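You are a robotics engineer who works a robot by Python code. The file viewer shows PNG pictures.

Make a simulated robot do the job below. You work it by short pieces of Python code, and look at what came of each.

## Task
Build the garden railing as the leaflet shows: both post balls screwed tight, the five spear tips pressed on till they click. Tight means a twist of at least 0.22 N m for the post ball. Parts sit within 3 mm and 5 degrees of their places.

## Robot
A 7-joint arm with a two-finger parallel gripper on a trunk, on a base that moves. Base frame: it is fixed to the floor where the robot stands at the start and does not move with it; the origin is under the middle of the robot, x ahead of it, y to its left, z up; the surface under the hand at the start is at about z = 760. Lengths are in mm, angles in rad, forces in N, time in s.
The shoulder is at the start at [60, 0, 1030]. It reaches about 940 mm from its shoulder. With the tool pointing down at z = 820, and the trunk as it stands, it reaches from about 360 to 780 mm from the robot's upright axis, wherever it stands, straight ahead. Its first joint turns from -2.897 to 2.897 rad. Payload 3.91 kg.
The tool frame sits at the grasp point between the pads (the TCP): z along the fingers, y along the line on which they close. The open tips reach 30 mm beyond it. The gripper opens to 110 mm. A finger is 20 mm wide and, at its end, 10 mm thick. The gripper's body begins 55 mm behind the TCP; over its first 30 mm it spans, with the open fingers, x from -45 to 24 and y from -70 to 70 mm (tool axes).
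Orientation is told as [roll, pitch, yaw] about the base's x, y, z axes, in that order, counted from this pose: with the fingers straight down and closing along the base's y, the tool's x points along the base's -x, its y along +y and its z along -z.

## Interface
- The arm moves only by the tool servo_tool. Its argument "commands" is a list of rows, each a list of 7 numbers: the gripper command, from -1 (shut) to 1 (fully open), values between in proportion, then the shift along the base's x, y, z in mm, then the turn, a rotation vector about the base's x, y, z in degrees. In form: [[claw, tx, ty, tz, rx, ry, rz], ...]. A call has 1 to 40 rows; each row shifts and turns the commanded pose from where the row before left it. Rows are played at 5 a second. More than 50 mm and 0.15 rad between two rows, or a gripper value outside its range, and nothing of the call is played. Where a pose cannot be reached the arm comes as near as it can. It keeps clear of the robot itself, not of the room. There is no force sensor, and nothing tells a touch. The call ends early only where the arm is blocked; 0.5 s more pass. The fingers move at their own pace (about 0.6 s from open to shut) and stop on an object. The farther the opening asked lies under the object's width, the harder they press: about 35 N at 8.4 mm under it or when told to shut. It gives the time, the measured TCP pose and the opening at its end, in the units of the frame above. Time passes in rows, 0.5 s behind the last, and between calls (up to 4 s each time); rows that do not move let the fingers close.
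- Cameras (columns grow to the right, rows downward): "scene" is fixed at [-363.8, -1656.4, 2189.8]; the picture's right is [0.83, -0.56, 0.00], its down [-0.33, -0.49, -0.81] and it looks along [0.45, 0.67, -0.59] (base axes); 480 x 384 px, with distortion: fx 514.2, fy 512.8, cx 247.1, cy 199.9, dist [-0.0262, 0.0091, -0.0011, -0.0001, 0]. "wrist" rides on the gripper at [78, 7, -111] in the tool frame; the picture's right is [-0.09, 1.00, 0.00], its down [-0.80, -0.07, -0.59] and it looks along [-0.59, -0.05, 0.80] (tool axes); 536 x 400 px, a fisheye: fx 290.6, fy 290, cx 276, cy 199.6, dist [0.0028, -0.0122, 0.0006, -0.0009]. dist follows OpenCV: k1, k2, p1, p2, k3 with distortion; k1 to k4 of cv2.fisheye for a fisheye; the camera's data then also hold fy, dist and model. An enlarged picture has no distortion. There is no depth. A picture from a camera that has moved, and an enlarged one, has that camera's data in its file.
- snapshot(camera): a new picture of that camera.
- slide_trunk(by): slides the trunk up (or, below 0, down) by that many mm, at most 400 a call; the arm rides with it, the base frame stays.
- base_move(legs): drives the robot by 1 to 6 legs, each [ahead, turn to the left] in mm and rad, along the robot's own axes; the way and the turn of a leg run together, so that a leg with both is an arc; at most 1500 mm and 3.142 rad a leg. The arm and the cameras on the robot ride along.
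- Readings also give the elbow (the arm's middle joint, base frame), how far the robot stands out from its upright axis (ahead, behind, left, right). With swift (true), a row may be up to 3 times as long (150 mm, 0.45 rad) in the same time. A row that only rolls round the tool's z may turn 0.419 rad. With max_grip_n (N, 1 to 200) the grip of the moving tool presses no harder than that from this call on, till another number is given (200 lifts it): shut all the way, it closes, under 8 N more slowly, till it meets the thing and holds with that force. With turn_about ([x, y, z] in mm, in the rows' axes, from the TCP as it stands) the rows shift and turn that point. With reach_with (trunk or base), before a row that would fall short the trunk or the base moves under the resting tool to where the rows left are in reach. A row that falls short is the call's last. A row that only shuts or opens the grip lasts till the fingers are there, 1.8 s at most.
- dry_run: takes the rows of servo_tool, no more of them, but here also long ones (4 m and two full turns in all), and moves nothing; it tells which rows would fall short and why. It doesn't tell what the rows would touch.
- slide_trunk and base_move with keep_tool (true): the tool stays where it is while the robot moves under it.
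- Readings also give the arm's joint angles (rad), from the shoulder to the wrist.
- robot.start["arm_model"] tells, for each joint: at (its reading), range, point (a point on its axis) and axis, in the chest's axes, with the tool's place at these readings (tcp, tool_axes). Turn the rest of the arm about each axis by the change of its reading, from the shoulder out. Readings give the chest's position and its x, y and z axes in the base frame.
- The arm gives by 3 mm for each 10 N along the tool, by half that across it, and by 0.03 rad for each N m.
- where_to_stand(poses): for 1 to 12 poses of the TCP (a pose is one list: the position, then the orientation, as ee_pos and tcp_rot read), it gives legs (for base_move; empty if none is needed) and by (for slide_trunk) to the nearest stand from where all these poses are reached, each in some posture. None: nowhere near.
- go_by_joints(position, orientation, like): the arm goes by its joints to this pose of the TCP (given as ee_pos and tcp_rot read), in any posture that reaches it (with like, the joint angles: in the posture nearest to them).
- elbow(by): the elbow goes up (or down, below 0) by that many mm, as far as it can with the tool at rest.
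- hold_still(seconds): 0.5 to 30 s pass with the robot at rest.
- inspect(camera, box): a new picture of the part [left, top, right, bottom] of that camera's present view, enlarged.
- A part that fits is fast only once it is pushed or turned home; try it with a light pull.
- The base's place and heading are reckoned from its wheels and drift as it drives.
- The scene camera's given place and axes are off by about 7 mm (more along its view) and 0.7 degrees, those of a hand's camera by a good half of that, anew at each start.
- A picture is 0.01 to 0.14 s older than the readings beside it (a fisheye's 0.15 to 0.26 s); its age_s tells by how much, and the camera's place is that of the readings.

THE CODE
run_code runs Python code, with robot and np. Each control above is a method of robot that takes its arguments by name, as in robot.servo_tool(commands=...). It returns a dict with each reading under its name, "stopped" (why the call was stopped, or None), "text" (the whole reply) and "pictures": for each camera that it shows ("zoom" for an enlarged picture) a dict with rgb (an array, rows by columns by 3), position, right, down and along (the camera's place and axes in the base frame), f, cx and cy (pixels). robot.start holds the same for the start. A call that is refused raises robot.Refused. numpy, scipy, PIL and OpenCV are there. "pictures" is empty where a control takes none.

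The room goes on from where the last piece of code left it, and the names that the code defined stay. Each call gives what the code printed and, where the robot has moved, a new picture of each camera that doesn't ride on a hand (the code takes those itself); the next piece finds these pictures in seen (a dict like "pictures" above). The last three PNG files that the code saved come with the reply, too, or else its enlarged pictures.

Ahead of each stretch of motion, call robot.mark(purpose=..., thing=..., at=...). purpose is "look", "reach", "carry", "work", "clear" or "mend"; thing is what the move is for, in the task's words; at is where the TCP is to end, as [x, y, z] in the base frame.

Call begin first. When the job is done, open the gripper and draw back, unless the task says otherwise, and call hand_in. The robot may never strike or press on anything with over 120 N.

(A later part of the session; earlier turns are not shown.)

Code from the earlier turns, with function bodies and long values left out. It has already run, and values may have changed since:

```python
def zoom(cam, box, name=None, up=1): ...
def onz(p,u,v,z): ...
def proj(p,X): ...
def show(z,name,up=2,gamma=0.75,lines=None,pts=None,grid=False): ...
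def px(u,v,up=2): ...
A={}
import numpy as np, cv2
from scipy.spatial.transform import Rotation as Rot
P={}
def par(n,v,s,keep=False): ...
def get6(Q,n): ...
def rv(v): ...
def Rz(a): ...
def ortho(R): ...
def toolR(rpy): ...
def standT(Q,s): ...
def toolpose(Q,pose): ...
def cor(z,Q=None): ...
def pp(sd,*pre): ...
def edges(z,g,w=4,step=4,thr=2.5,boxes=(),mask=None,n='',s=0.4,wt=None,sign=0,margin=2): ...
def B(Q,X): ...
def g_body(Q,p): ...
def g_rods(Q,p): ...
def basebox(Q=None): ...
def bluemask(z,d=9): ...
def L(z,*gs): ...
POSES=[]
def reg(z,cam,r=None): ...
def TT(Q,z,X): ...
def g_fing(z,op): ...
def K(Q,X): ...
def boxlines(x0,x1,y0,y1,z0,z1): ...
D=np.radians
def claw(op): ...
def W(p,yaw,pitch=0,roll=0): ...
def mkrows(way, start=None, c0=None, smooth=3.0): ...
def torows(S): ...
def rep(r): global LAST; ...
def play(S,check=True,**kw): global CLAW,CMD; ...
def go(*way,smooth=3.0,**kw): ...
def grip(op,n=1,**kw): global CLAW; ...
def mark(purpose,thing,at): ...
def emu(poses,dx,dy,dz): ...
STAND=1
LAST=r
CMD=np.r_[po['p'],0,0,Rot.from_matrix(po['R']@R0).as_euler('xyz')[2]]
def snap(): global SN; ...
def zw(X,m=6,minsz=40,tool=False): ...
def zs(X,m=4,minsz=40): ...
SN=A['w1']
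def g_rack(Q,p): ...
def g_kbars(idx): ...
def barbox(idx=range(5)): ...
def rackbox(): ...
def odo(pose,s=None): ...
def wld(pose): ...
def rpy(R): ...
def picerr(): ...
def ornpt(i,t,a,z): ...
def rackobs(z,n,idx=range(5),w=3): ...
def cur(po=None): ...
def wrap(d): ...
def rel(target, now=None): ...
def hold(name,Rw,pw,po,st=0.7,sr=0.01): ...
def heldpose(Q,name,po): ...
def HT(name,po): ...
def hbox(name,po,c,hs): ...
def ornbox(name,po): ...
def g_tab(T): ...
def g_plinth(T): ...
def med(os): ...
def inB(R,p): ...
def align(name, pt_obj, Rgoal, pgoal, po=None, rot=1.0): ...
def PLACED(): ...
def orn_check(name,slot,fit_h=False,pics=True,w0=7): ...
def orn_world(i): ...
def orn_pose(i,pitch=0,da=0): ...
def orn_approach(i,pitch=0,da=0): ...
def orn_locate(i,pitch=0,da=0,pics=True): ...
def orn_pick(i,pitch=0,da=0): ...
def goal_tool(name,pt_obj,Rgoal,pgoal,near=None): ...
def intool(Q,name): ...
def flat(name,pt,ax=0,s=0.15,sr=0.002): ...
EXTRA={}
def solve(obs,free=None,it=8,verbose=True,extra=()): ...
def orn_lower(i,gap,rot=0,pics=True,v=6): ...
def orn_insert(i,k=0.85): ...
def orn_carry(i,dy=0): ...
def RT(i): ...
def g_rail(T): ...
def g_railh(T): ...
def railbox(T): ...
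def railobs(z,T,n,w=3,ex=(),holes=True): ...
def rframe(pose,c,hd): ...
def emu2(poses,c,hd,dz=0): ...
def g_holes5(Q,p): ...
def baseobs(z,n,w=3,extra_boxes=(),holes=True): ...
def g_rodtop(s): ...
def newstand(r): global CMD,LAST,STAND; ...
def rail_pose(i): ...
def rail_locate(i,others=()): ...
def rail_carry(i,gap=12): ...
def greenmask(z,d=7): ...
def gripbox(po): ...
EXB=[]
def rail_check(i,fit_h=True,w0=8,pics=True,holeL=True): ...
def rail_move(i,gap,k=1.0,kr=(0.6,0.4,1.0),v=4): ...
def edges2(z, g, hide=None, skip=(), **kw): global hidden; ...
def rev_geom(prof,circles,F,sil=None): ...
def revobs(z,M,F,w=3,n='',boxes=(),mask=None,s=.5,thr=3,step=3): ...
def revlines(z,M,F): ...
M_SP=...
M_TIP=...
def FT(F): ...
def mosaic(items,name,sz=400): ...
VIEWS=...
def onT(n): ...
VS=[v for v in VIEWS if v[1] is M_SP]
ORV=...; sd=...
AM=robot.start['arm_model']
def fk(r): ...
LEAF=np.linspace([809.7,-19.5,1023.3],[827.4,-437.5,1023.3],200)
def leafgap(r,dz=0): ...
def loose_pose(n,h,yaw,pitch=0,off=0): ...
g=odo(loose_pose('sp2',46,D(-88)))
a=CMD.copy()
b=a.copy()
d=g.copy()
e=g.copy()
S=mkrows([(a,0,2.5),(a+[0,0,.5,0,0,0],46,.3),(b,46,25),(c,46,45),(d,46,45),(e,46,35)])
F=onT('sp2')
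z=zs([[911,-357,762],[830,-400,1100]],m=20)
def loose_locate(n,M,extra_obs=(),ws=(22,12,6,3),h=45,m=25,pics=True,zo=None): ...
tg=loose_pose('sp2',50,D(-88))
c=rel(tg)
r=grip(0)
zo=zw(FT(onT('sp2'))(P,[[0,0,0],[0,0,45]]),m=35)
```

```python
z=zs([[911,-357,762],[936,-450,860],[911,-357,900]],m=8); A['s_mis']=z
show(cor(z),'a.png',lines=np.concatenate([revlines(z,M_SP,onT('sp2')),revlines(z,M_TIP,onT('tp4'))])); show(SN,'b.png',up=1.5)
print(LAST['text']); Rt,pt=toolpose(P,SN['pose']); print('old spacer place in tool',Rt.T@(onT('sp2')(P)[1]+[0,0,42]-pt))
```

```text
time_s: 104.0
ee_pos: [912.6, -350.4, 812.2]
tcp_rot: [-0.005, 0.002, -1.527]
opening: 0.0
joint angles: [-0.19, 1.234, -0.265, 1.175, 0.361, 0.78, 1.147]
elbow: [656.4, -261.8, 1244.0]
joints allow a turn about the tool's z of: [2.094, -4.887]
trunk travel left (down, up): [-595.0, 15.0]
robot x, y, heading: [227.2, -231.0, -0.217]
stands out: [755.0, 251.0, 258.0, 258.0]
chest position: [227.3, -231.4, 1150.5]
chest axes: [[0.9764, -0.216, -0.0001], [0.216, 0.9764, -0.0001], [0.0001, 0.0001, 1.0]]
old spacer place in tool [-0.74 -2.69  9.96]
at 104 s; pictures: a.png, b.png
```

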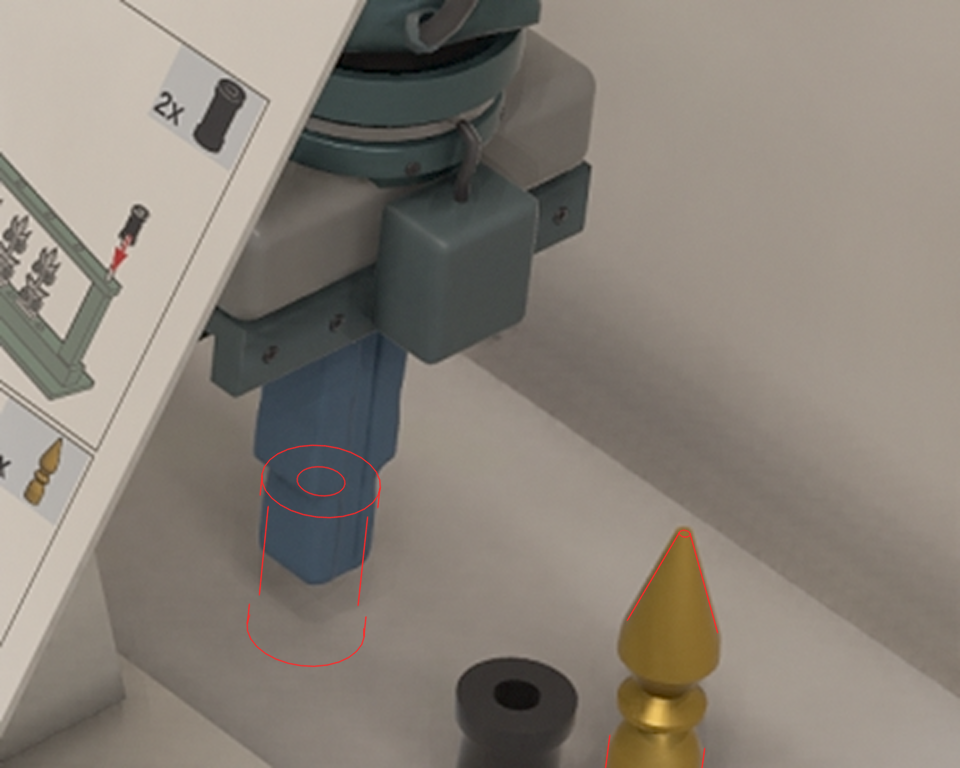

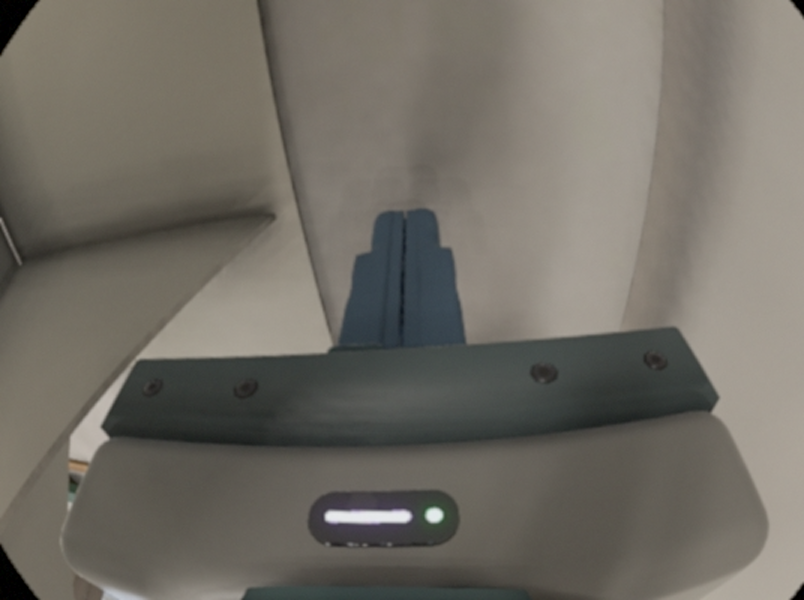

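```python
c=cor(A['s_mis']); q=onz(c,*px(517,694),P['tz']+P['tO']+P['sH']); print(q)
par('sp2_x',q[0],5);par('sp2_y',q[1],5)
A['s_sp2b']=zs([[q[0],q[1],762],[936,-450,840]],minsz=30); z=A['s_sp2b']
for w_ in(8,4,3):
    Os2=revobs(z,M_SP,onT('sp2'),w=w_,n='s',thr=4); sd=solve(Os2,free=['sp2'],verbose=False)
med(Os2); pp(sd,'')
for w_ in(6,3):
    Ot=revobs(z,M_TIP,onT('tp4'),w=w_,n='t',thr=4)+sum([revobs(A[k],M,onT(n),w=w_,n=k,thr=4) for k,M,n in VIEWS if M is M_TIP],[]); sd=solve(Ot,free=['tB','tG','tT','tp'],verbose=False)
med(Ot); pp(sd,'')
show(cor(z),'a.png',lines=np.concatenate([revlines(z,M_SP,onT('sp2')),revlines(z,M_TIP,onT('tp4'))]))
```

```text
[ 896.06 -443.35  805.39]
s:0.21(166)
sp2_x=896.07±0.04  sp2_y=-443.43±0.04
t:0.17(124) s_tip3:0.36(131) w7t3:0.45(104) s_tip2:0.41(122) w7t2:0.35(96) s_tip4:0.20(127)
tB=10.93±0.01  tG=11.60±0.79  tGZ=46.93±2.46  tT=1.99±0.01  tTZ=77.74±0.04  tp2_x=619.47±0.02  tp2_y=-167.89±0.02  tp3_x=588.78±0.02  tp3_y=-405.74±0.02  tp4_x=937.80±0.04  tp4_y=-449.27±0.04
at 104 s; pictures: a.png
```

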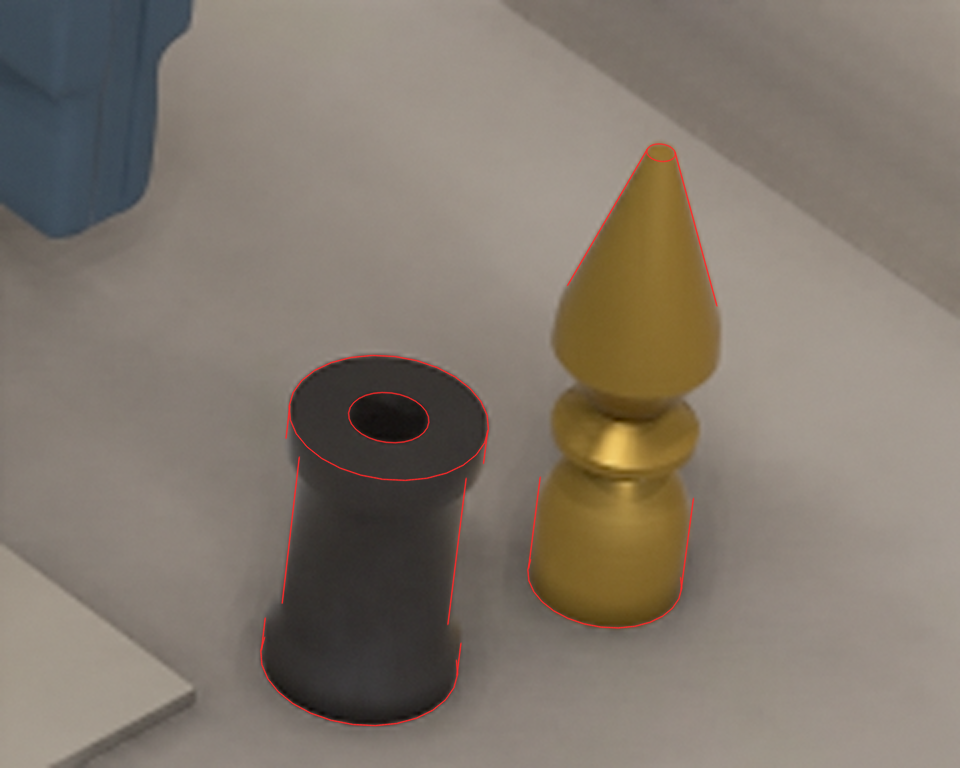

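```python
def fkq(q,r):
    q=np.array(q)-np.array(AM['at']); R=np.eye(3); t=np.zeros(3); pts=[];axs=[]
    for i in range(7):
        p0=np.array(AM['point'][i]); ax=np.array(AM['axis'][i])/np.linalg.norm(AM['axis'][i]); pts.append(R@p0+t); axs.append(R@ax); Ri=rv(ax*q[i]); t=R@(p0-Ri@p0)+t; R=R@Ri
    pts.append(R@np.array(AM['tcp'])+t); C=ortho(np.array(r['chest axes']).T); Rs,ts=standT(P,STAND); M=Rs@C
    return np.array(pts)@M.T+Rs@np.array(r['chest position'])+ts, np.array(axs)@M.T, M@R@ortho(np.array(AM['tool_axes']).T)
def ik(pose,q,r):
    q=np.array(q,float)
    for it in range(30):
        X,Ax,R=fkq(q,r); e=np.r_[pose[:3]-X[7],200*Rot.from_matrix(toolR(pose[3:])@R.T).as_rotvec()]
        if np.linalg.norm(e)<.1: break
        J=np.r_[np.cross(Ax,X[7]-X[:7]).T,200*Ax.T]; q+=np.clip(J.T@np.linalg.solve(J@J.T+25*np.eye(6),e),-.2,.2)
    return q
def boxpts(x0,x1,y0,y1,z0,z1,n=5): return np.array(np.meshgrid(np.linspace(x0,x1,n),np.linspace(y0,y1,n),np.linspace(z0,z1,n))).reshape(3,-1).T
def handpts(op):
    return dict(body=np.r_[boxpts(-24,24,-56,56,-55,-105,7),boxpts(-46,-24,-18,18,-55,-105)],cam=boxpts(66,110,-10,25,-96,-142),fing=np.concatenate([np.r_[boxpts(-10,10,s*op/2,s*(op/2+11),30,10),boxpts(-11,11,s*op/2,s*(op/2+17),10,-55,7)] for s in(1,-1)]))
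LA=np.array([661.2,-26.8,761]);LB=np.array([681.4,-444.6,761]);LU=np.array([809.7,-19.5,1023.3])-LA
def dleaf(X):
    e1=(LB-LA);e2=LU; a=np.clip((X-LA)@e1/(e1@e1),0,1); b=np.clip((X-LA)@e2/(e2@e2),0,1); return np.linalg.norm(X-(LA+a[:,None]*e1+b[:,None]*e2),axis=1)
def dtip(X,n):
    c=onT(n)(P)[1]; h=X[:,2]-c[2]; r=np.interp(h,[0,50,78],[12,12,2]); return np.hypot(np.maximum(np.hypot(*(X[:,:2]-c[:2]).T)-r,0),np.maximum(h-78,0))
def clear(S,tips=(),r=None,q=None):
    r=r or LAST; q=np.array(r['joint angles']) if q is None else q; out={}
    def up(k,v): out[k]=min(out.get(k,1e9),float(v))
    for s in S:
        pose=wld(s[:6]); q=ik(pose,q,r); X,Ax,R=fkq(q,r)
        up('fore-leaf',dleaf(np.linspace(X[4],X[5],40)).min()-40); up('wrist-leaf',dleaf(np.r_[np.linspace(X[5]-20*Ax[5],X[5]+20*Ax[5],5),np.linspace(X[5],X[7]-R[:,2]*105,8)]).min()-43)
        for k,Hp in handpts((s[6]+1)*55).items():
            Y=Hp@R.T+pose[:3]; up(k+'-leaf',dleaf(Y).min()); up('wall',1045-Y[:,0].max()); up('table',Y[:,2].min()-760.5)
            for t in tips: up(k+'-'+t,dtip(Y,t).min())
    print({k:round(v) for k,v in out.items()},'q',q); return q
for yw,pt_ in((-45,15),(-45,20),(-40,15),(-30,12)):
    g=odo(loose_pose('sp2',47,D(yw),D(pt_),off=2)); a=CMD.copy(); a[2]+=35; h=g.copy(); h[2]+=42
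    S=mkrows([(a,20,25),(h,44,30),(g,44,15)]); print(yw,pt_,end=' '); clear(S,['tp4'])
```

```text
-45 15 {'fore-leaf': 11, 'wrist-leaf': 35, 'body-leaf': 50, 'wall': 75, 'table': 15, 'body-tp4': 17, 'cam-leaf': 19, 'cam-tp4': 107, 'fing-leaf': 93, 'fing-tp4': 12} q [ 0.1   1.39 -0.06  0.81  0.18  1.19  0.35]
-45 20 {'fore-leaf': 6, 'wrist-leaf': 35, 'body-leaf': 52, 'wall': 69, 'table': 15, 'body-tp4': 14, 'cam-leaf': 23, 'cam-tp4': 103, 'fing-leaf': 95, 'fing-tp4': 11} q [ 0.12  1.48 -0.05  0.63  0.19  1.35  0.36]
-40 15 {'fore-leaf': 11, 'wrist-leaf': 35, 'body-leaf': 51, 'wall': 75, 'table': 15, 'body-tp4': 15, 'cam-leaf': 15, 'cam-tp4': 109, 'fing-leaf': 94, 'fing-tp4': 14} q [ 0.1   1.4  -0.05  0.79  0.15  1.2   0.29]
-30 12 {'fore-leaf': 13, 'wrist-leaf': 35, 'body-leaf': 51, 'wall': 75, 'table': 16, 'body-tp4': 16, 'cam-leaf': 5, 'cam-tp4': 113, 'fing-leaf': 95, 'fing-tp4': 19} q [ 0.09  1.36 -0.04  0.87  0.09  1.12  0.15]
at 104 s; pictures: none, as the robot has not moved
```

```python
GY,GPI=D(-46),D(13)
tg=loose_pose('sp2',58,GY,GPI,off=3.7); g=odo(tg); a=CMD.copy(); a[2]+=32; a[1]-=15; h=g.copy(); h[2]+=30
S=mkrows([(a,20,25),(h,44,25,6)]); clear(np.r_[S,[np.r_[g,-.2]]],['tp4'])
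mark('mend','spacer',g); r=play(S); print('leaf gap',leafgap(r),leafgap(r,-30))
snap(); Oo=loose_locate('sp2',M_SP,Os2,ws=(30,15,6,3),m=30)
print((rel(loose_pose('sp2',58,GY,GPI,off=3.7))-CMD)*[1,1,1,1e3,1e3,1e3]); show(SN,'a.png',up=1.5)
z=reg(zoom('scene',[215,140,335,260]),'scene'); show(cor(z),'c.png',lines=[(LA,LA+LU),(LA+LU,LB+LU),(LB,LB+LU),(fk(r)[4],fk(r)[5])])
```

```text
{'fore-leaf': 19, 'wrist-leaf': 34, 'body-leaf': 49, 'wall': 76, 'table': 22, 'body-tp4': 28, 'cam-leaf': 11, 'cam-tp4': 118, 'fing-leaf': 92, 'fing-tp4': 16} q [ 0.09  1.33 -0.07  0.9   0.19  1.12  0.37]
t 107.0 ee [892.2, -436.8, 847.1] [0.0, 0.229, -0.803] err [-0.89 -1.14 -1.41] [ 1.5  1.5 -6.4] open 44.1 stopped None J [ 0.08  1.28 -0.09  0.94  0.21  1.15  0.36] chest z 1150.6
leaf gap 81.91213580429189 62.809456109360184
o:0.31(518)
n33_0=0.12±0.05  n33_1=-0.07±0.06  n33_2=0.07±0.09  n33_3=-0.0012±0.0006  n33_4=0.0004±0.0005  n33_5=-0.0000±0.0015  sp2_x=896.07±0.04  sp2_y=-443.43±0.04
[  1.13   1.05 -28.16   1.02   0.52   5.85]
at 107 s; pictures: scene, b.png, a.png, c.png
```

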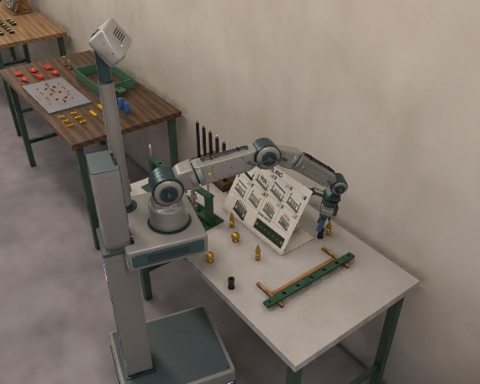

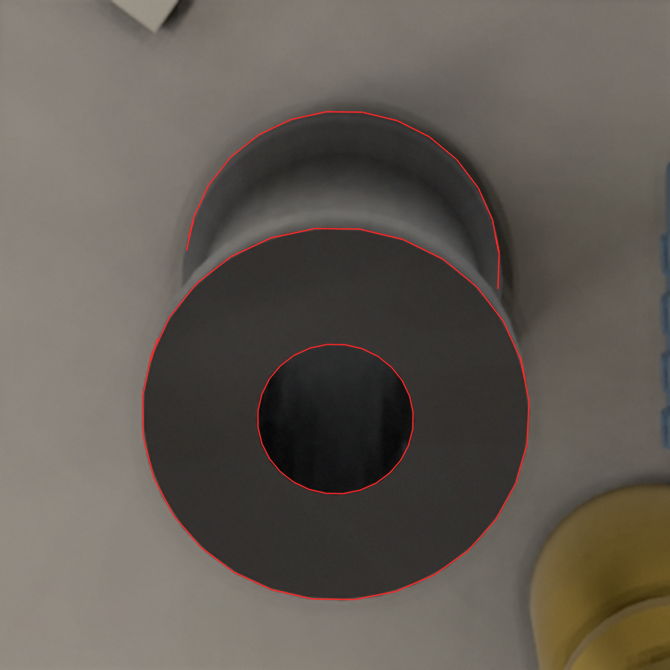

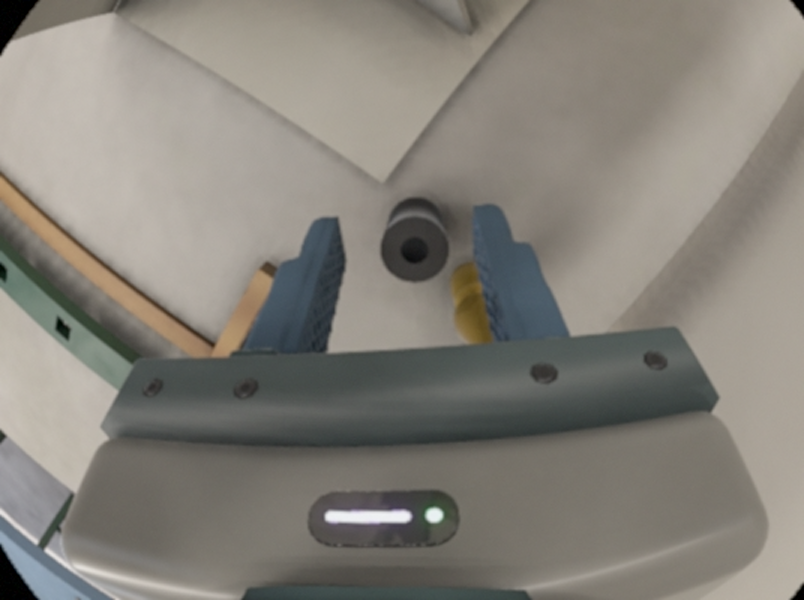

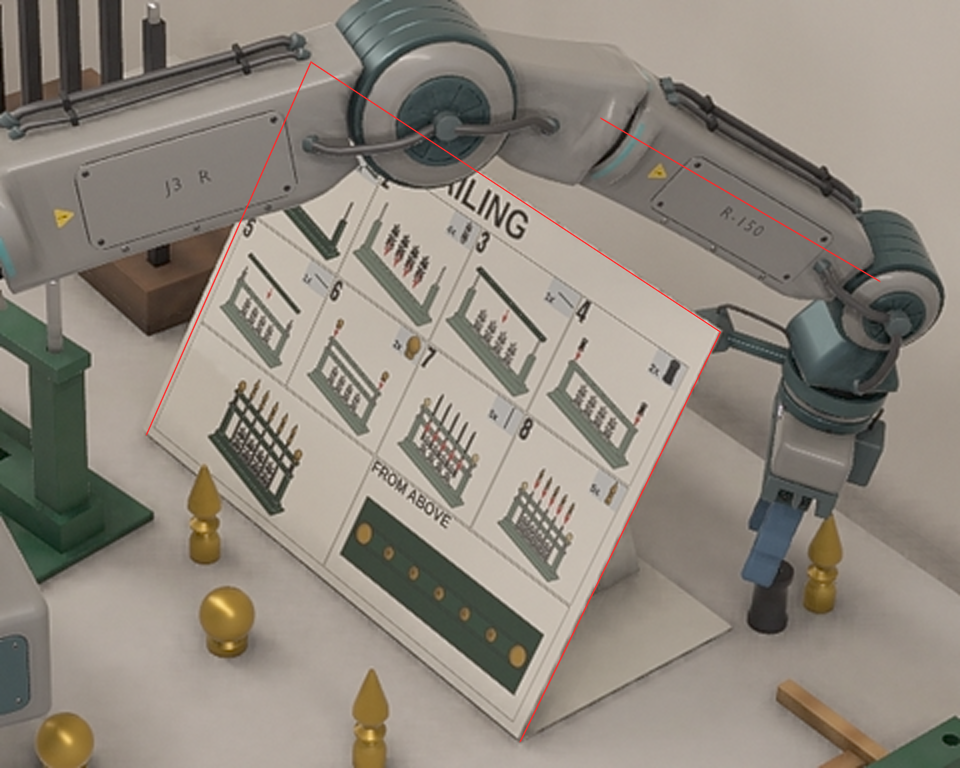

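```python
c=rel(loose_pose('sp2',58,GY,GPI,off=3.7)); c[3:]=CMD[3:]; c[:2]=CMD[:2]+0.7*(c[:2]-CMD[:2])
r=go((c,44,10),smooth=2); print('leaf gap',leafgap(r))
snap(); Oo=loose_locate('sp2',M_SP,Os2,ws=(30,15,6,3),m=30,pics=False)
Rt,pt=toolpose(P,SN['pose']); q=Rt.T@(onT('sp2')(P)[1]+[0,0,42]-pt); print('flange in tool',q)
if abs(q[0])<2 and abs(q[1])<1.5:
    r=grip(0,max_grip_n=6); snap(); zo=zw(FT(onT('sp2'))(P,[[0,0,0],[0,0,45]]),m=35)
    show(cor(zo),'b.png',up=1.25,lines=revlines(zo,M_SP,onT('sp2')))
```

```text
t 108.3 ee [894.4, -436.2, 819.8] [0.0, 0.229, -0.803] err [ 0.52 -1.28 -0.55] [ 1.5  1.5 -6.4] open 44.1 stopped None J [ 0.08  1.34 -0.09  0.89  0.21  1.13  0.36] chest z 1150.6
leaf gap 61.50109730280572
o:0.31(562)
n34_0=-0.10±0.04  n34_1=0.11±0.05  n34_2=0.95±0.07  n34_3=0.0002±0.0006  n34_4=0.0009±0.0006  n34_5=0.0000±0.0015  sp2_x=896.07±0.04  sp2_y=-443.43±0.04
flange in tool [-7.61  0.33 17.46]
at 108 s; pictures: scene, 318_zoom.png
```

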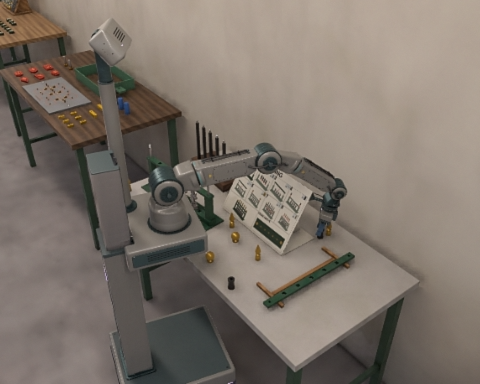

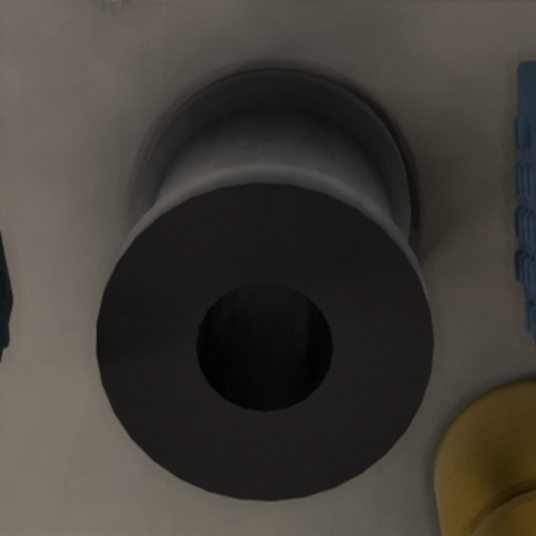

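```python
def loose_pose(n,h,yaw,pitch=0,hc=None):
    # TCP h above the table, with the part's axis crossing the pads' middle at height hc
    off=0 if hc is None else (h-hc)*np.tan(pitch)
    return W(onT(n)(P)[1]+[0,0,h]+Rz(yaw)@[off,0,0],yaw,pitch)
c=rel(loose_pose('sp2',57,GY,GPI,hc=42)); c[3:]=CMD[3:]; print(c-CMD); clear(mkrows([(c,44,4)]),['tp4'])
r=go((c,44,4),smooth=1.5)
snap(); Oo=loose_locate('sp2',M_SP,Os2,ws=(30,15,6,3),m=30,pics=False)
Rt,pt=toolpose(P,SN['pose']); q=Rt.T@(onT('sp2')(P)[1]+[0,0,42]-pt); print('flange in tool',q)
if abs(q[0])<2 and abs(q[1])<1.5:
    r=grip(0,max_grip_n=6); snap(); zo=zw(FT(onT('sp2'))(P,[[0,0,0],[0,0,45]]),m=35)
    show(cor(zo),'b.png',up=1.25,lines=revlines(zo,M_SP,onT('sp2')))
```

```text
[ 5.07 -4.79 -3.72  0.    0.    0.  ]
{'fore-leaf': 19, 'wrist-leaf': 59, 'body-leaf': 79, 'wall': 73, 'table': 25, 'body-tp4': 27, 'cam-leaf': 26, 'cam-tp4': 112, 'fing-leaf': 109, 'fing-tp4': 9} q [ 0.09  1.36 -0.09  0.84  0.21  1.15  0.36]
t 109.6 ee [899.5, -440.2, 815.8] [0.0, 0.229, -0.803] err [ 0.55 -0.49 -0.82] [ 1.5  1.5 -6.4] open 44.1 stopped None J [ 0.09  1.37 -0.09  0.83  0.21  1.16  0.36] chest z 1150.6
o:0.35(563)
n35_0=-0.94±0.04  n35_1=0.43±0.04  n35_2=0.75±0.06  n35_3=-0.0009±0.0005  n35_4=-0.0004±0.0005  n35_5=0.0000±0.0015  sp2_x=896.08±0.04  sp2_y=-443.43±0.04
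flange in tool [ 0.02 -0.11 13.68]
t 111.6 ee [899.6, -441.2, 814.4] [0.0, 0.229, -0.803] err [ 0.65 -1.49 -2.22] [ 1.5  1.5 -6.4] open 26.8 stopped None J [ 0.09  1.37 -0.09  0.83  0.21  1.16  0.36] chest z 1150.6
at 112 s; pictures: scene, b.png
```

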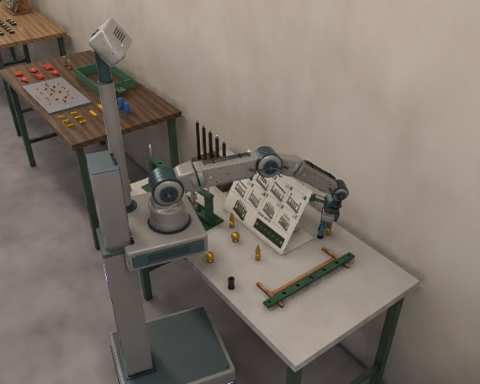

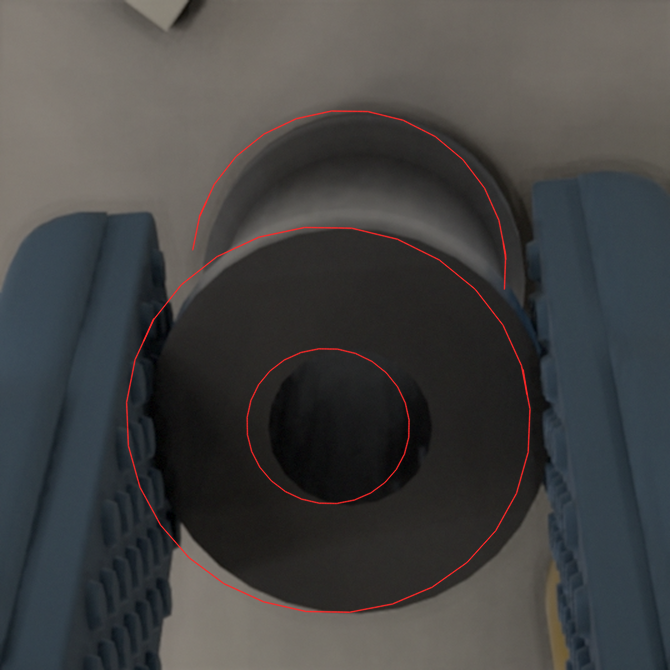

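```python
def HF(name,po): return lambda Q:heldpose(Q,name,po)
po_prev=POSES[-2]
hold('hs2',np.eye(3),onT('sp2')(P)[1],po_prev,st=[.7,.7,.4],sr=[.008,.008,1e-4])
def axis_flat(name,h,s=0.15,sr=0.004):
    def f(Q):
        R,p=intool(Q,name); return np.array([(p+R@np.array([0,0,h],float))[1]/s,R[1,2]/sr])
    return f
EXTRA['hs2']=axis_flat('hs2',42)
def inhand(name,M,zo,ws=(10,5,3),ex=()):
    F=HF(name,zo['pose'])
    for w_ in ws:
        Oo=revobs(zo,M,F,w=w_,n='ih',thr=2.5,boxes=gripbox(zo['pose'])+list(ex)); sd=solve(Oo,free=[name],verbose=False)
    return Oo
Oh=inhand('hs2',M_SP,zo); med(Oh); print(get6(P,'hs2_')*[1,1,1,1e3,1e3,1e3],intool(P,'hs2')[1])
def goal_round(name,pgoal,yaw):
    Rh,ph=intool(P,name); ax=Rh[:,2]; R=toolR([0,0,yaw]); v=R@ax; w=np.cross(v,[0,0,1]); R=rv(w/max(np.linalg.norm(w),1e-9)*np.arcsin(np.linalg.norm(w)))@R
    q=odo(np.r_[np.array(pgoal)-R@ph,rpy(R)]); q[5]=yaw+(q[5]-yaw+np.pi)%(2*np.pi)-np.pi; return q
BIAS=np.array([-1.,-.5,-.5,0,0,0])
h=goal_round('hs2',B(P,[0,-210,233.3+7]),GY)-BIAS
a=CMD.copy(); a[2]+=30; b=CMD.copy(); b[2]=1000; b[1]-=12; c=b.copy(); c[2]=1118; c[0]-=15; d=h.copy(); d[0]+=110; d[1]-=110; d[2]=1118; e=h.copy(); e[2]+=45; f=h.copy(); f[2]+=15
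S=mkrows([(a,0,15),(b,0,40),(c,0,40),(d,0,45),(e,0,40),(f,0,20),(h,0,8)]); clear(S,['tp4']); print(h)
```

```text
ih:0.31(407)
[-0.23  0.34  0.49 -1.59 -0.02  0.  ] [-8.9   0.02 54.23]
{'fore-leaf': 19, 'wrist-leaf': 49, 'body-leaf': 52, 'wall': 73, 'table': 25, 'body-tp4': 27, 'cam-leaf': 5, 'cam-tp4': 112, 'fing-leaf': 46, 'fing-tp4': 10} q [-0.47  0.13  0.13  2.4   0.3   0.72  0.94]
[ 549.15  -94.86 1057.93   -0.      0.23   -0.8 ]
at 112 s; pictures: none, as the robot has not moved
```

```python
YS=D(-66); h=goal_round('hs2',B(P,[0,-210,233.3+7]),D(-55))-BIAS
a=CMD.copy(); a[2]+=25; b=CMD.copy(); b[2]=900; b[5]=YS; c=b.copy(); c[2]=1118; c[0]-=10; c[1]+=10; d=h.copy(); d[0]+=110; d[1]-=110; d[2]=1118; e=h.copy(); e[2]+=45; f=h.copy(); f[2]+=15
S=mkrows([(a,0,15),(b,0,30),(c,0,40),(d,0,45),(e,0,40),(f,0,20),(h,0,8)]); clear(S,['tp4'])
mark('carry','spacer',B(P,[0,-210,160+57])); r=play(S,max_grip_n=10)
def placedrail(z0,n=0): return lambda Q,X:B(Q,np.asarray(X,float)+[Q[f'pr{n}_n'],Q[f'pr{n}_a'],z0+Q[f'pr{n}_z']])
par('pr1_n',0,.5);par('pr1_a',0,.5);par('pr1_z',0,.7); TR1=placedrail(160,1)
snap(); F=HF('hs2',SN['pose'])
zo=zw(np.r_[FT(F)(P,[[0,0,45]]),B(P,[[0,-210,160]])],m=35); zz=zs(B(P,[[0,-210,150],[0,-210,300]]))
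show(SN,'a.png',up=1.5); show(cor(zo),'b.png',up=1.5,lines=np.concatenate([revlines(zo,M_SP,F),L(zo,g_rods,g_rail(TR1),g_railh(TR1))])); show(cor(zz),'c.png',lines=np.concatenate([revlines(zz,M_SP,F),L(zz,g_rods,g_rail(TR1),g_rodtop(-1))]))
```

```text
{'fore-leaf': 19, 'wrist-leaf': 42, 'body-leaf': 25, 'wall': 73, 'table': 25, 'body-tp4': 27, 'cam-leaf': 18, 'cam-tp4': 112, 'fing-leaf': 44, 'fing-tp4': 10} q [-0.48  0.11  0.11  2.42  0.33  0.69  1.06]
t 117.5 ee [550.8, -96.7, 1056.7] [-0.004, 0.228, -0.956] err [ 2.08 -1.48 -1.23] [-1.6  2.9 -1.4] open 26.8 stopped None J [-0.46  0.12  0.13  2.42  0.33  0.69  1.06] chest z 1150.6
at 118 s; pictures: scene, a.png, b.png, c.png
```

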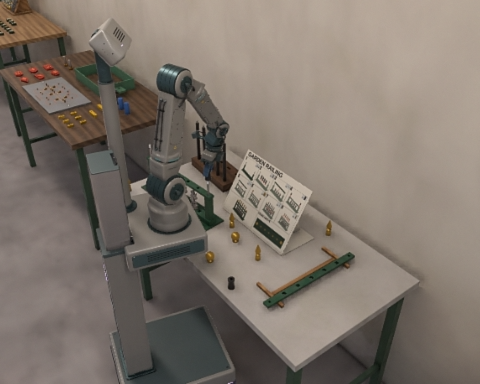

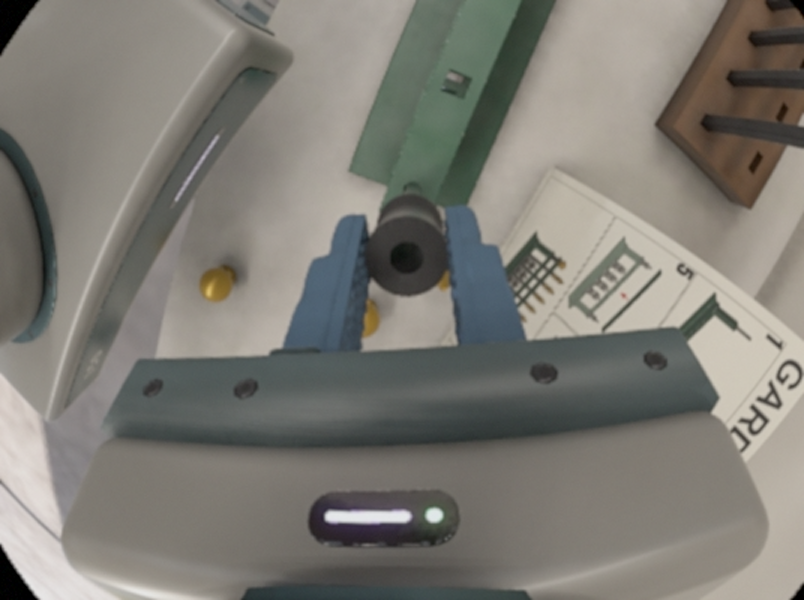

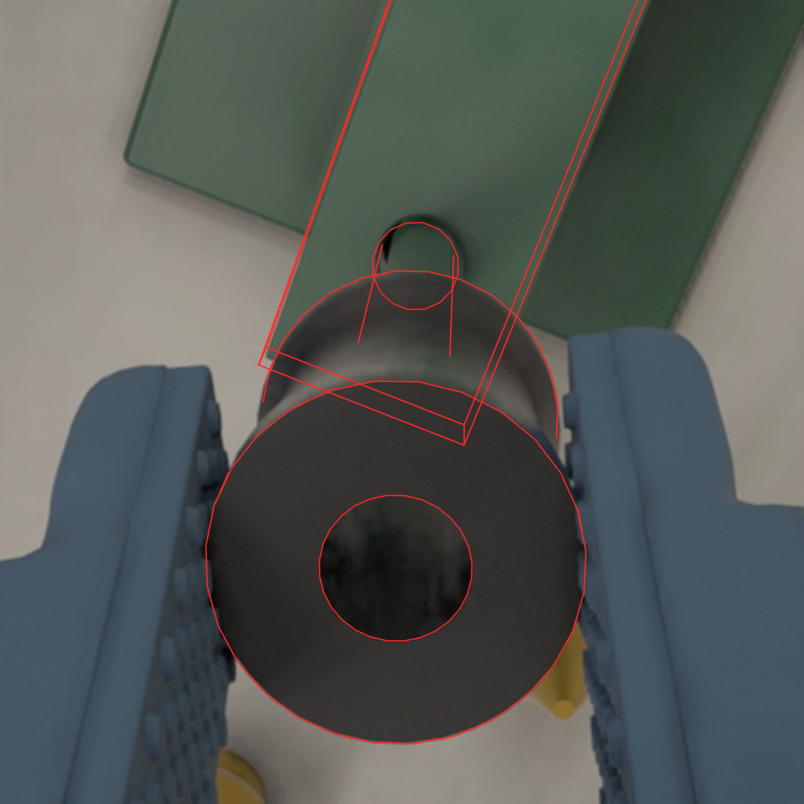

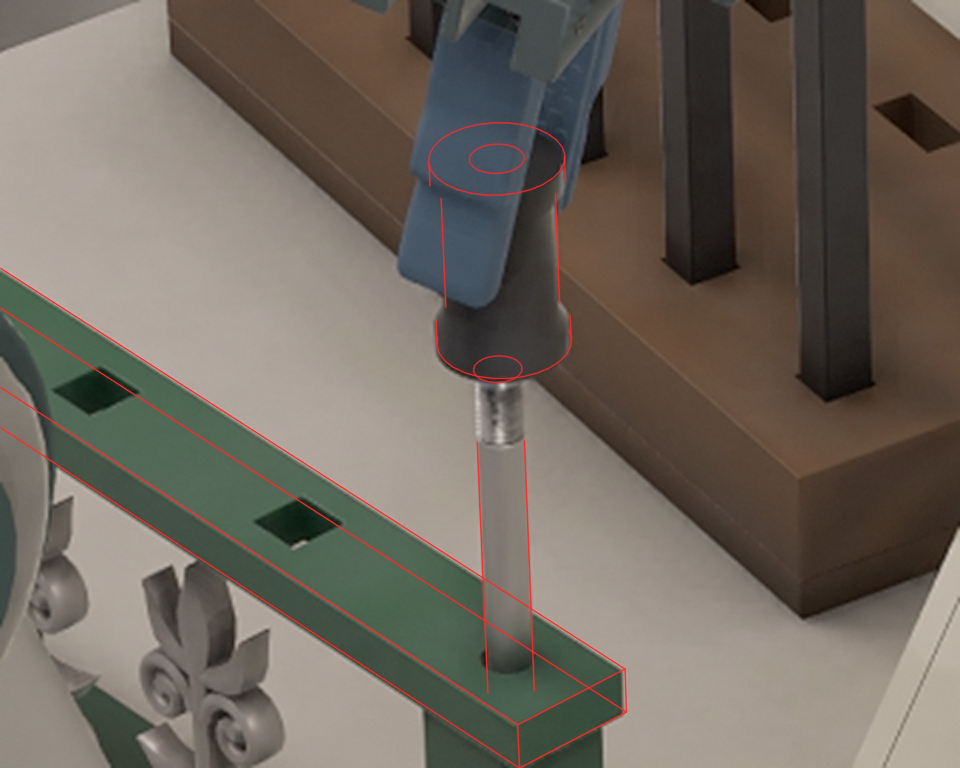

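```python
def placedrail(z0,n=0): return lambda Q,X:B(Q,np.asarray(X,float)@Rz(Q[f'pr{n}_w']).T+[Q[f'pr{n}_n'],Q[f'pr{n}_a'],z0+Q[f'pr{n}_z']])
par('pr1_w',0,.002); TR1=placedrail(160,1); RAILS=[TR1]
def rodbox(): return [(np.eye(3),B(P,[0,s*210,190]),[4.5,4.5,43]) for s in(1,-1)]
def round_check(name,M,a,ztop,H,scene=True,fit_h=True,w0=7,pics=True,rack=True,freerail=None,ex=(),R_=14):
    snap(); po=SN['pose']; F=HF(name,po); pid=f"n{po['id']}_"; gb=gripbox(po)
    zt=RAILS[-1](P,[0,0,0])[2]-P['tz']
    zo=zw(np.r_[FT(F)(P,[[0,0,H]]),B(P,[[0,a,zt]])],m=35)
    zb=zw(B(P,[[-60,a-60,0],[60,a-60,0],[-60,a+60,0],[60,a+60,0],[0,a+90,zt],[0,a-90,zt]]))
    zk=None
    if rack:
        q=proj(cor(SN),K(P,[[-30,-155,40],[40,-60,40]]))
        if np.all((q>5)&(q<[531,235])): zk=zw(K(P,[[-30,-155,0],[110,-155,40],[-30,0,40],[110,0,40],[0,-124,160]]))
    zz=zs(B(P,[[0,a,ztop-60],[0,a,ztop+55]])) if scene else None
    fr=[pid]+([name] if fit_h else [])+([freerail] if freerail else [])
    for w_ in(w0,4,3):
        hb=[hbox(name,po,[0,0,H/2],[R_,R_,H/2+1])]; rb=sum([railbox(T) for T in RAILS],[]); occ=hb+gb+rodbox()+EXB+list(ex); Oa=[]
        for z,n in((zo,'o'),(zb,'b')):
            m=bluemask(z)
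            Oa+=[edges(z,g_body,w=w_,boxes=basebox()+PLACED()+[(r_,c_,np.array(h_)+[1.5,1.5,0]) for r_,c_,h_ in rb]+occ,mask=m,n=n+'B',s=.8,step=6)]+railobs(z,RAILS[-1],n+'R',w=w_,ex=occ)
        Oa+=[edges(zo,g_rods,w=w_,boxes=basebox()+rb+hb+gb+EXB,mask=bluemask(zo),n='rod',s=.8,thr=5)]
        if zk: Oa+=[edges(zk,g_rack,w=w_,boxes=barbox(BARS)+rackbox()+gb,mask=bluemask(zk),n='k',s=.6,step=6)]+([edges(zk,g_kbars(BARS),w=w_,boxes=barbox(BARS)+rackbox()+gb,mask=bluemask(zk),n='bars',s=.5,step=6,thr=6)] if BARS else [])
        Oa+=revobs(zo,M,F,w=w_,n='ih',thr=2.5,boxes=gb)
        if scene:
            Oa+=revobs(zz,M,F,w=w_,n='sc',thr=5,boxes=gb,s=.4)
            if freerail: Oa+=railobs(zz,RAILS[-1],'sR',w=3,ex=occ)
        Oa=[o for o in Oa if len(o['uv'])>3]; sd=solve(Oa,free=fr,verbose=False)
    med(Oa); R,p=heldpose(P,name,po)
    print('bottom rel. target',inB(R,p)[:5]-[0,a,ztop,0,0],'tilt',1000*(Rz(P['b_a']).T@R[:,2])[:2],'h',get6(P,name+'_')[:5]*[1,1,1,1e3,1e3],'true-cmd',wrap(cur()-wld(CMD))*[1,1,1,1e3,1e3,1e3])
    if freerail: pp(sd,freerail)
    if pics:
        show(cor(zo),'b.png',up=1.25,lines=np.concatenate([revlines(zo,M,F),L(zo,g_rods,g_rail(RAILS[-1]),g_railh(RAILS[-1]))]))
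        if scene: show(cor(zz),'c.png',up=1.5,lines=np.concatenate([revlines(zz,M,F),L(zz,g_rods)]))
    return Oa,zo,zz
BARS=list(range(5))
Oa,zo,zz=round_check('hs2',M_SP,-210,233.3,45,freerail='pr1')
```

```text
oB:0.26(125) oRe:0.39(378) oRh:1.21(10) bB:0.31(217) bRe:0.40(452) bRh:0.47(61) k:0.25(140) bars:0.31(701) ih:0.51(300) sc:0.75(48) sRe:0.15(150) sRh:0.24(61)
bottom rel. target [ 0.26 -1.42  6.7  -6.26  0.14] tilt [1.11 6.14] h [-0.09  0.1  -0.03 -4.1  -1.37] true-cmd [-0.58 -1.41 -0.28 -3.   -2.28 -0.7 ]
pr1_a=0.14±0.05  pr1_n=-0.51±0.07  pr1_w=-0.0016±0.0003  pr1_z=0.25±0.05
at 118 s; pictures: b.png, c.png
```

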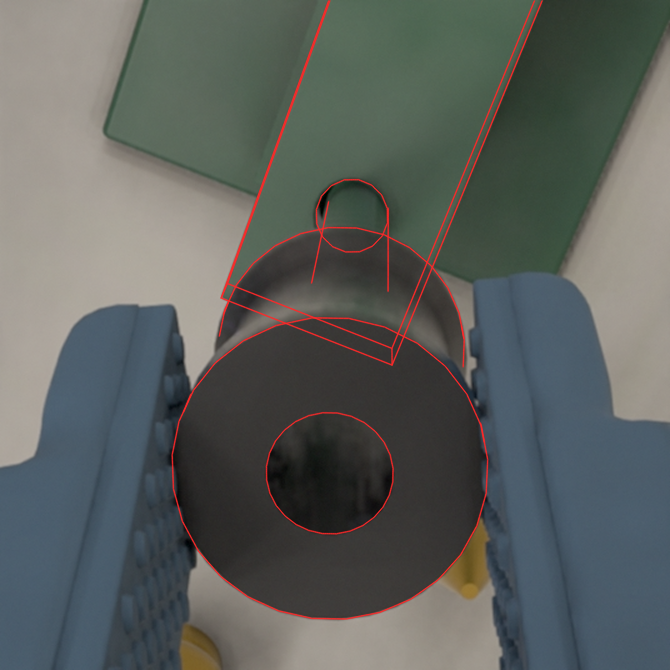

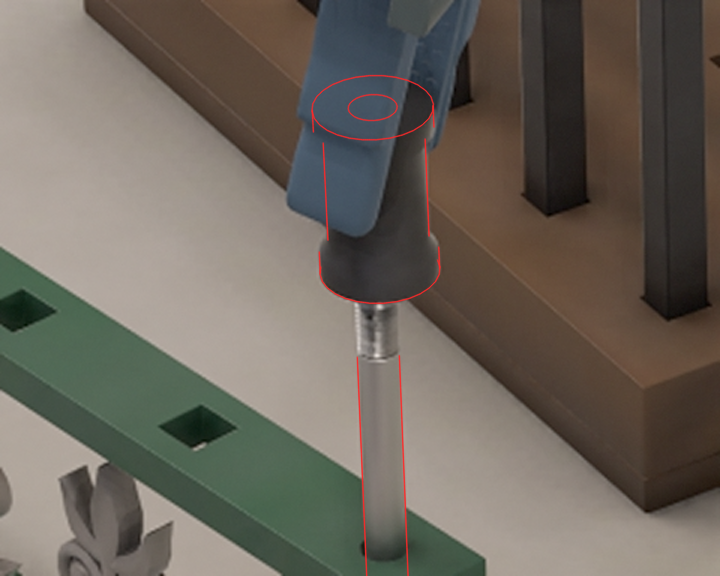

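```python
def round_step(name,a,z,k=0.85,n=0):
    R,p=heldpose(P,name,SN['pose']); d=standT(P,STAND)[0].T@(B(P,[n,a,z])-p); c=CMD.copy(); c[:3]+=d*[k,k,1]; return c
c=round_step('hs2',-210,233.3+2.5); c2=c.copy(); c2[2]-=10
go((c,0,3),(c2,0,3.5),smooth=1.2)
Oa,zo,zz=round_check('hs2',M_SP,-210,233.3,45)
```

```text
t 119.0 ee [548.6, -95.4, 1043.4] [-0.006, 0.228, -0.956] err [ 0.29 -1.34 -0.33] [-2.7  4.5 -1. ] open 26.8 stopped None J [-0.46  0.15  0.14  2.44  0.34  0.64  1.04] chest z 1150.6
oB:0.36(104) oRe:0.64(394) oRh:1.18(6) bB:0.17(214) bRe:0.44(478) bRh:0.28(58) k:0.25(145) bars:0.32(694) ih:0.34(302) sc:0.48(54)
bottom rel. target [ -0.93   0.2   -6.26 -11.65  -2.8 ] tilt [-0.96 11.9 ] h [ 0.16 -0.02  0.29 -8.76 -6.66] true-cmd [-1.73 -1.    0.64 -4.3  -1.35 -1.22]
at 119 s; pictures: scene, b.png, c.png
```

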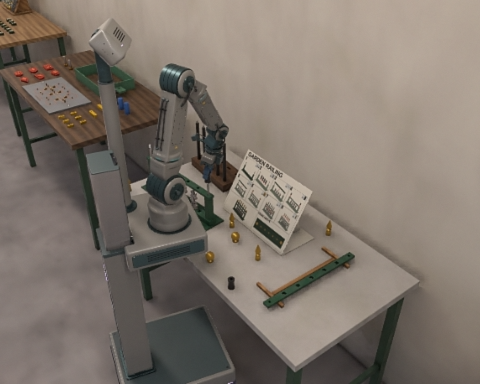

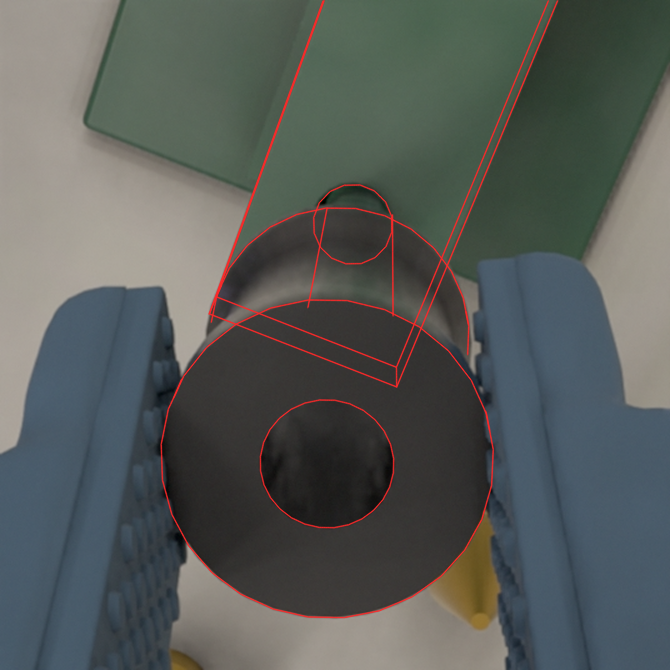

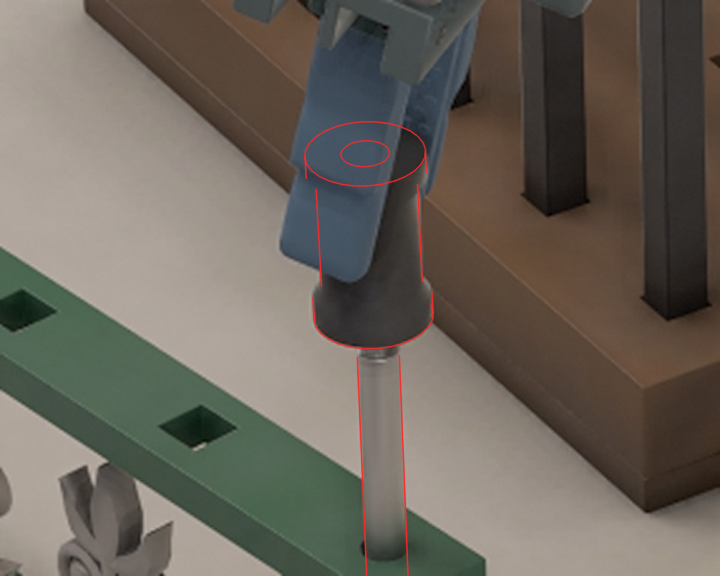

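```python
c=round_step('hs2',-210,168,k=0.7); m=c.copy(); m[2]=CMD[2]-10; c2=c.copy(); c2[2]-=8.8
go((m,0,8),(c,0,13),(c2,0,5),smooth=2)
Oa,zo,zz=round_check('hs2',M_SP,-210,160.2,45,w0=6)
```

```text
t 121.2 ee [549.5, -95.0, 976.7] [-0.004, 0.23, -0.956] err [ 0.53 -0.91  0.81] [ 0.   4.1 -1.4] open 26.6 stopped None J [-0.43  0.35  0.17  2.47  0.42  0.42  0.94] chest z 1150.7
oB:0.18(24) bB:0.18(187) bRe:0.52(1323) bRh:0.28(63) ih:0.44(345) sc:0.20(43)
bottom rel. target [ 0.27  0.62  0.01 -3.39 -2.22] tilt [-1.67  3.67] h [-0.06  0.35  0.55 -1.2  -3.77] true-cmd [-1.17 -0.76  1.39 -3.18 -1.72  1.63]
at 121 s; pictures: scene, b.png, c.png
```

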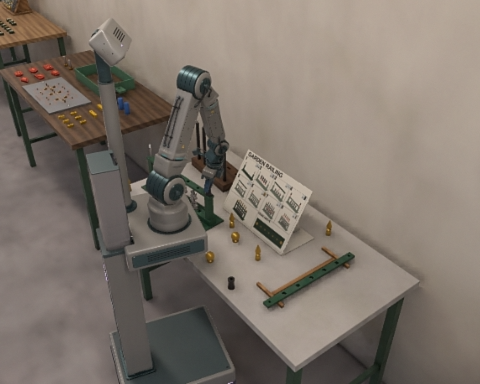

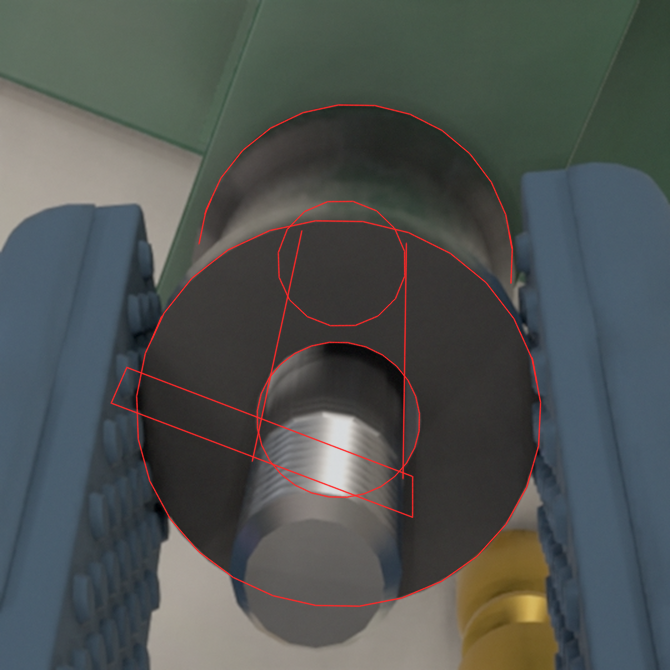

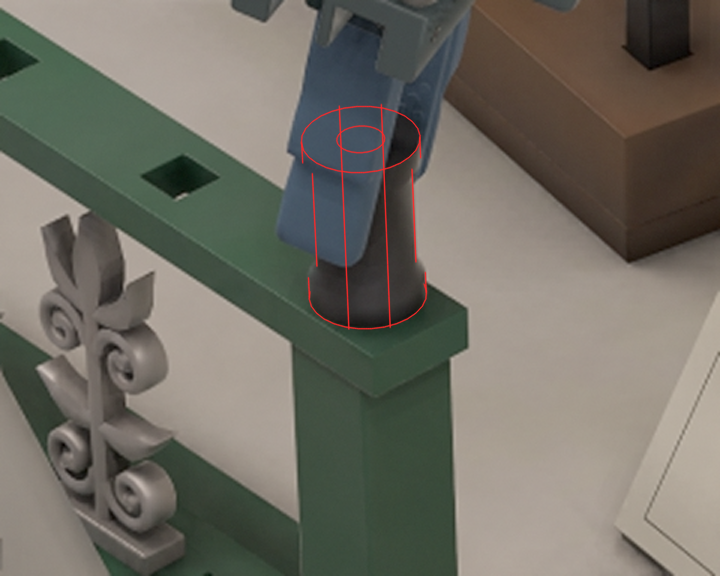

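```python
EXB=[(np.eye(3),B(P,[0,-210,182.5]),[13,13,22.5])]
GY,GPI=D(-22),D(18)
g=odo(loose_pose('sp1',55,GY,GPI,hc=42)); h=g.copy(); h[2]+=30; e=g.copy(); e[2]+=75; e[0]+=12; e[1]-=8
a=CMD.copy(); a[2]+=1.5; b=a.copy(); b[2]+=65; c=W([590,-270,1040],D(-42),D(14)); d=W([520,-450,960],D(-28),D(17))
S=mkrows([(a,44,.6),(b,44,25),(c,44,45),(d,44,45),(e,44,40),(h,44,20)]); q=clear(np.r_[S,[np.r_[g,-.2]]],['tp3'])
print(robot.dry_run(commands=torows(np.r_[S,[np.r_[g,-.2]]]))['text'])
```

```text
{'fore-leaf': 242, 'wrist-leaf': 201, 'body-leaf': 170, 'wall': 389, 'table': 23, 'body-tp3': 123, 'cam-leaf': 259, 'cam-tp3': 217, 'fing-leaf': 171, 'fing-tp3': 104} q [ 0.54  0.9  -0.19  2.36 -0.03  0.16 -0.48]
every row is in reach
at 121 s; pictures: scene
```

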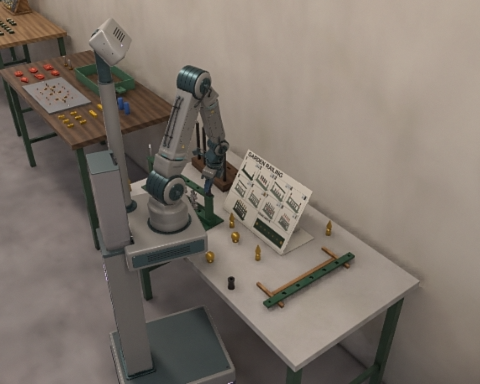

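```python
def play2(S,n0,m0,m1,**kw):
    # one flowing path, marked as two stretches
    mark(*m0); play(S[:n0+1],**kw); mark(*m1); return play(S[n0:],**kw)
mark('reach','spacer',g); r=play(S)
snap(); Os1=[o for o in ORV if o['n'] in('s_sp1','w1p','w7sp')]
Oo=loose_locate('sp1',M_SP,Os1,ws=(30,15,6,3),m=30); show(SN,'a.png',up=1.5)
print((rel(loose_pose('sp1',55,GY,GPI,hc=42))-CMD)*[1,1,1,1e3,1e3,1e3])
z=zs(B(P,[[0,-210,150],[0,-210,260]])); show(z,'c.png',up=1.25)
```

```text
t 126.3 ee [415.5, -478.2, 844.6] [0.002, 0.314, -0.383] err [ 1.67  0.03 -0.91] [ 1.7 -0.9 -5.9] open 44.4 stopped None J [ 0.54  0.81 -0.2   2.4  -0.06  0.22 -0.47] chest z 1150.6
o:0.29(544)
n40_0=-0.11±0.04  n40_1=-0.35±0.04  n40_2=-1.43±0.09  n40_3=-0.0006±0.0006  n40_4=0.0004±0.0005  n40_5=0.0000±0.0015  sp1_x=410.07±0.02  sp1_y=-478.78±0.03
[  0.22   0.61 -28.4    0.93   2.41   3.62]
at 126 s; pictures: scene, b.png, a.png, c.png
```

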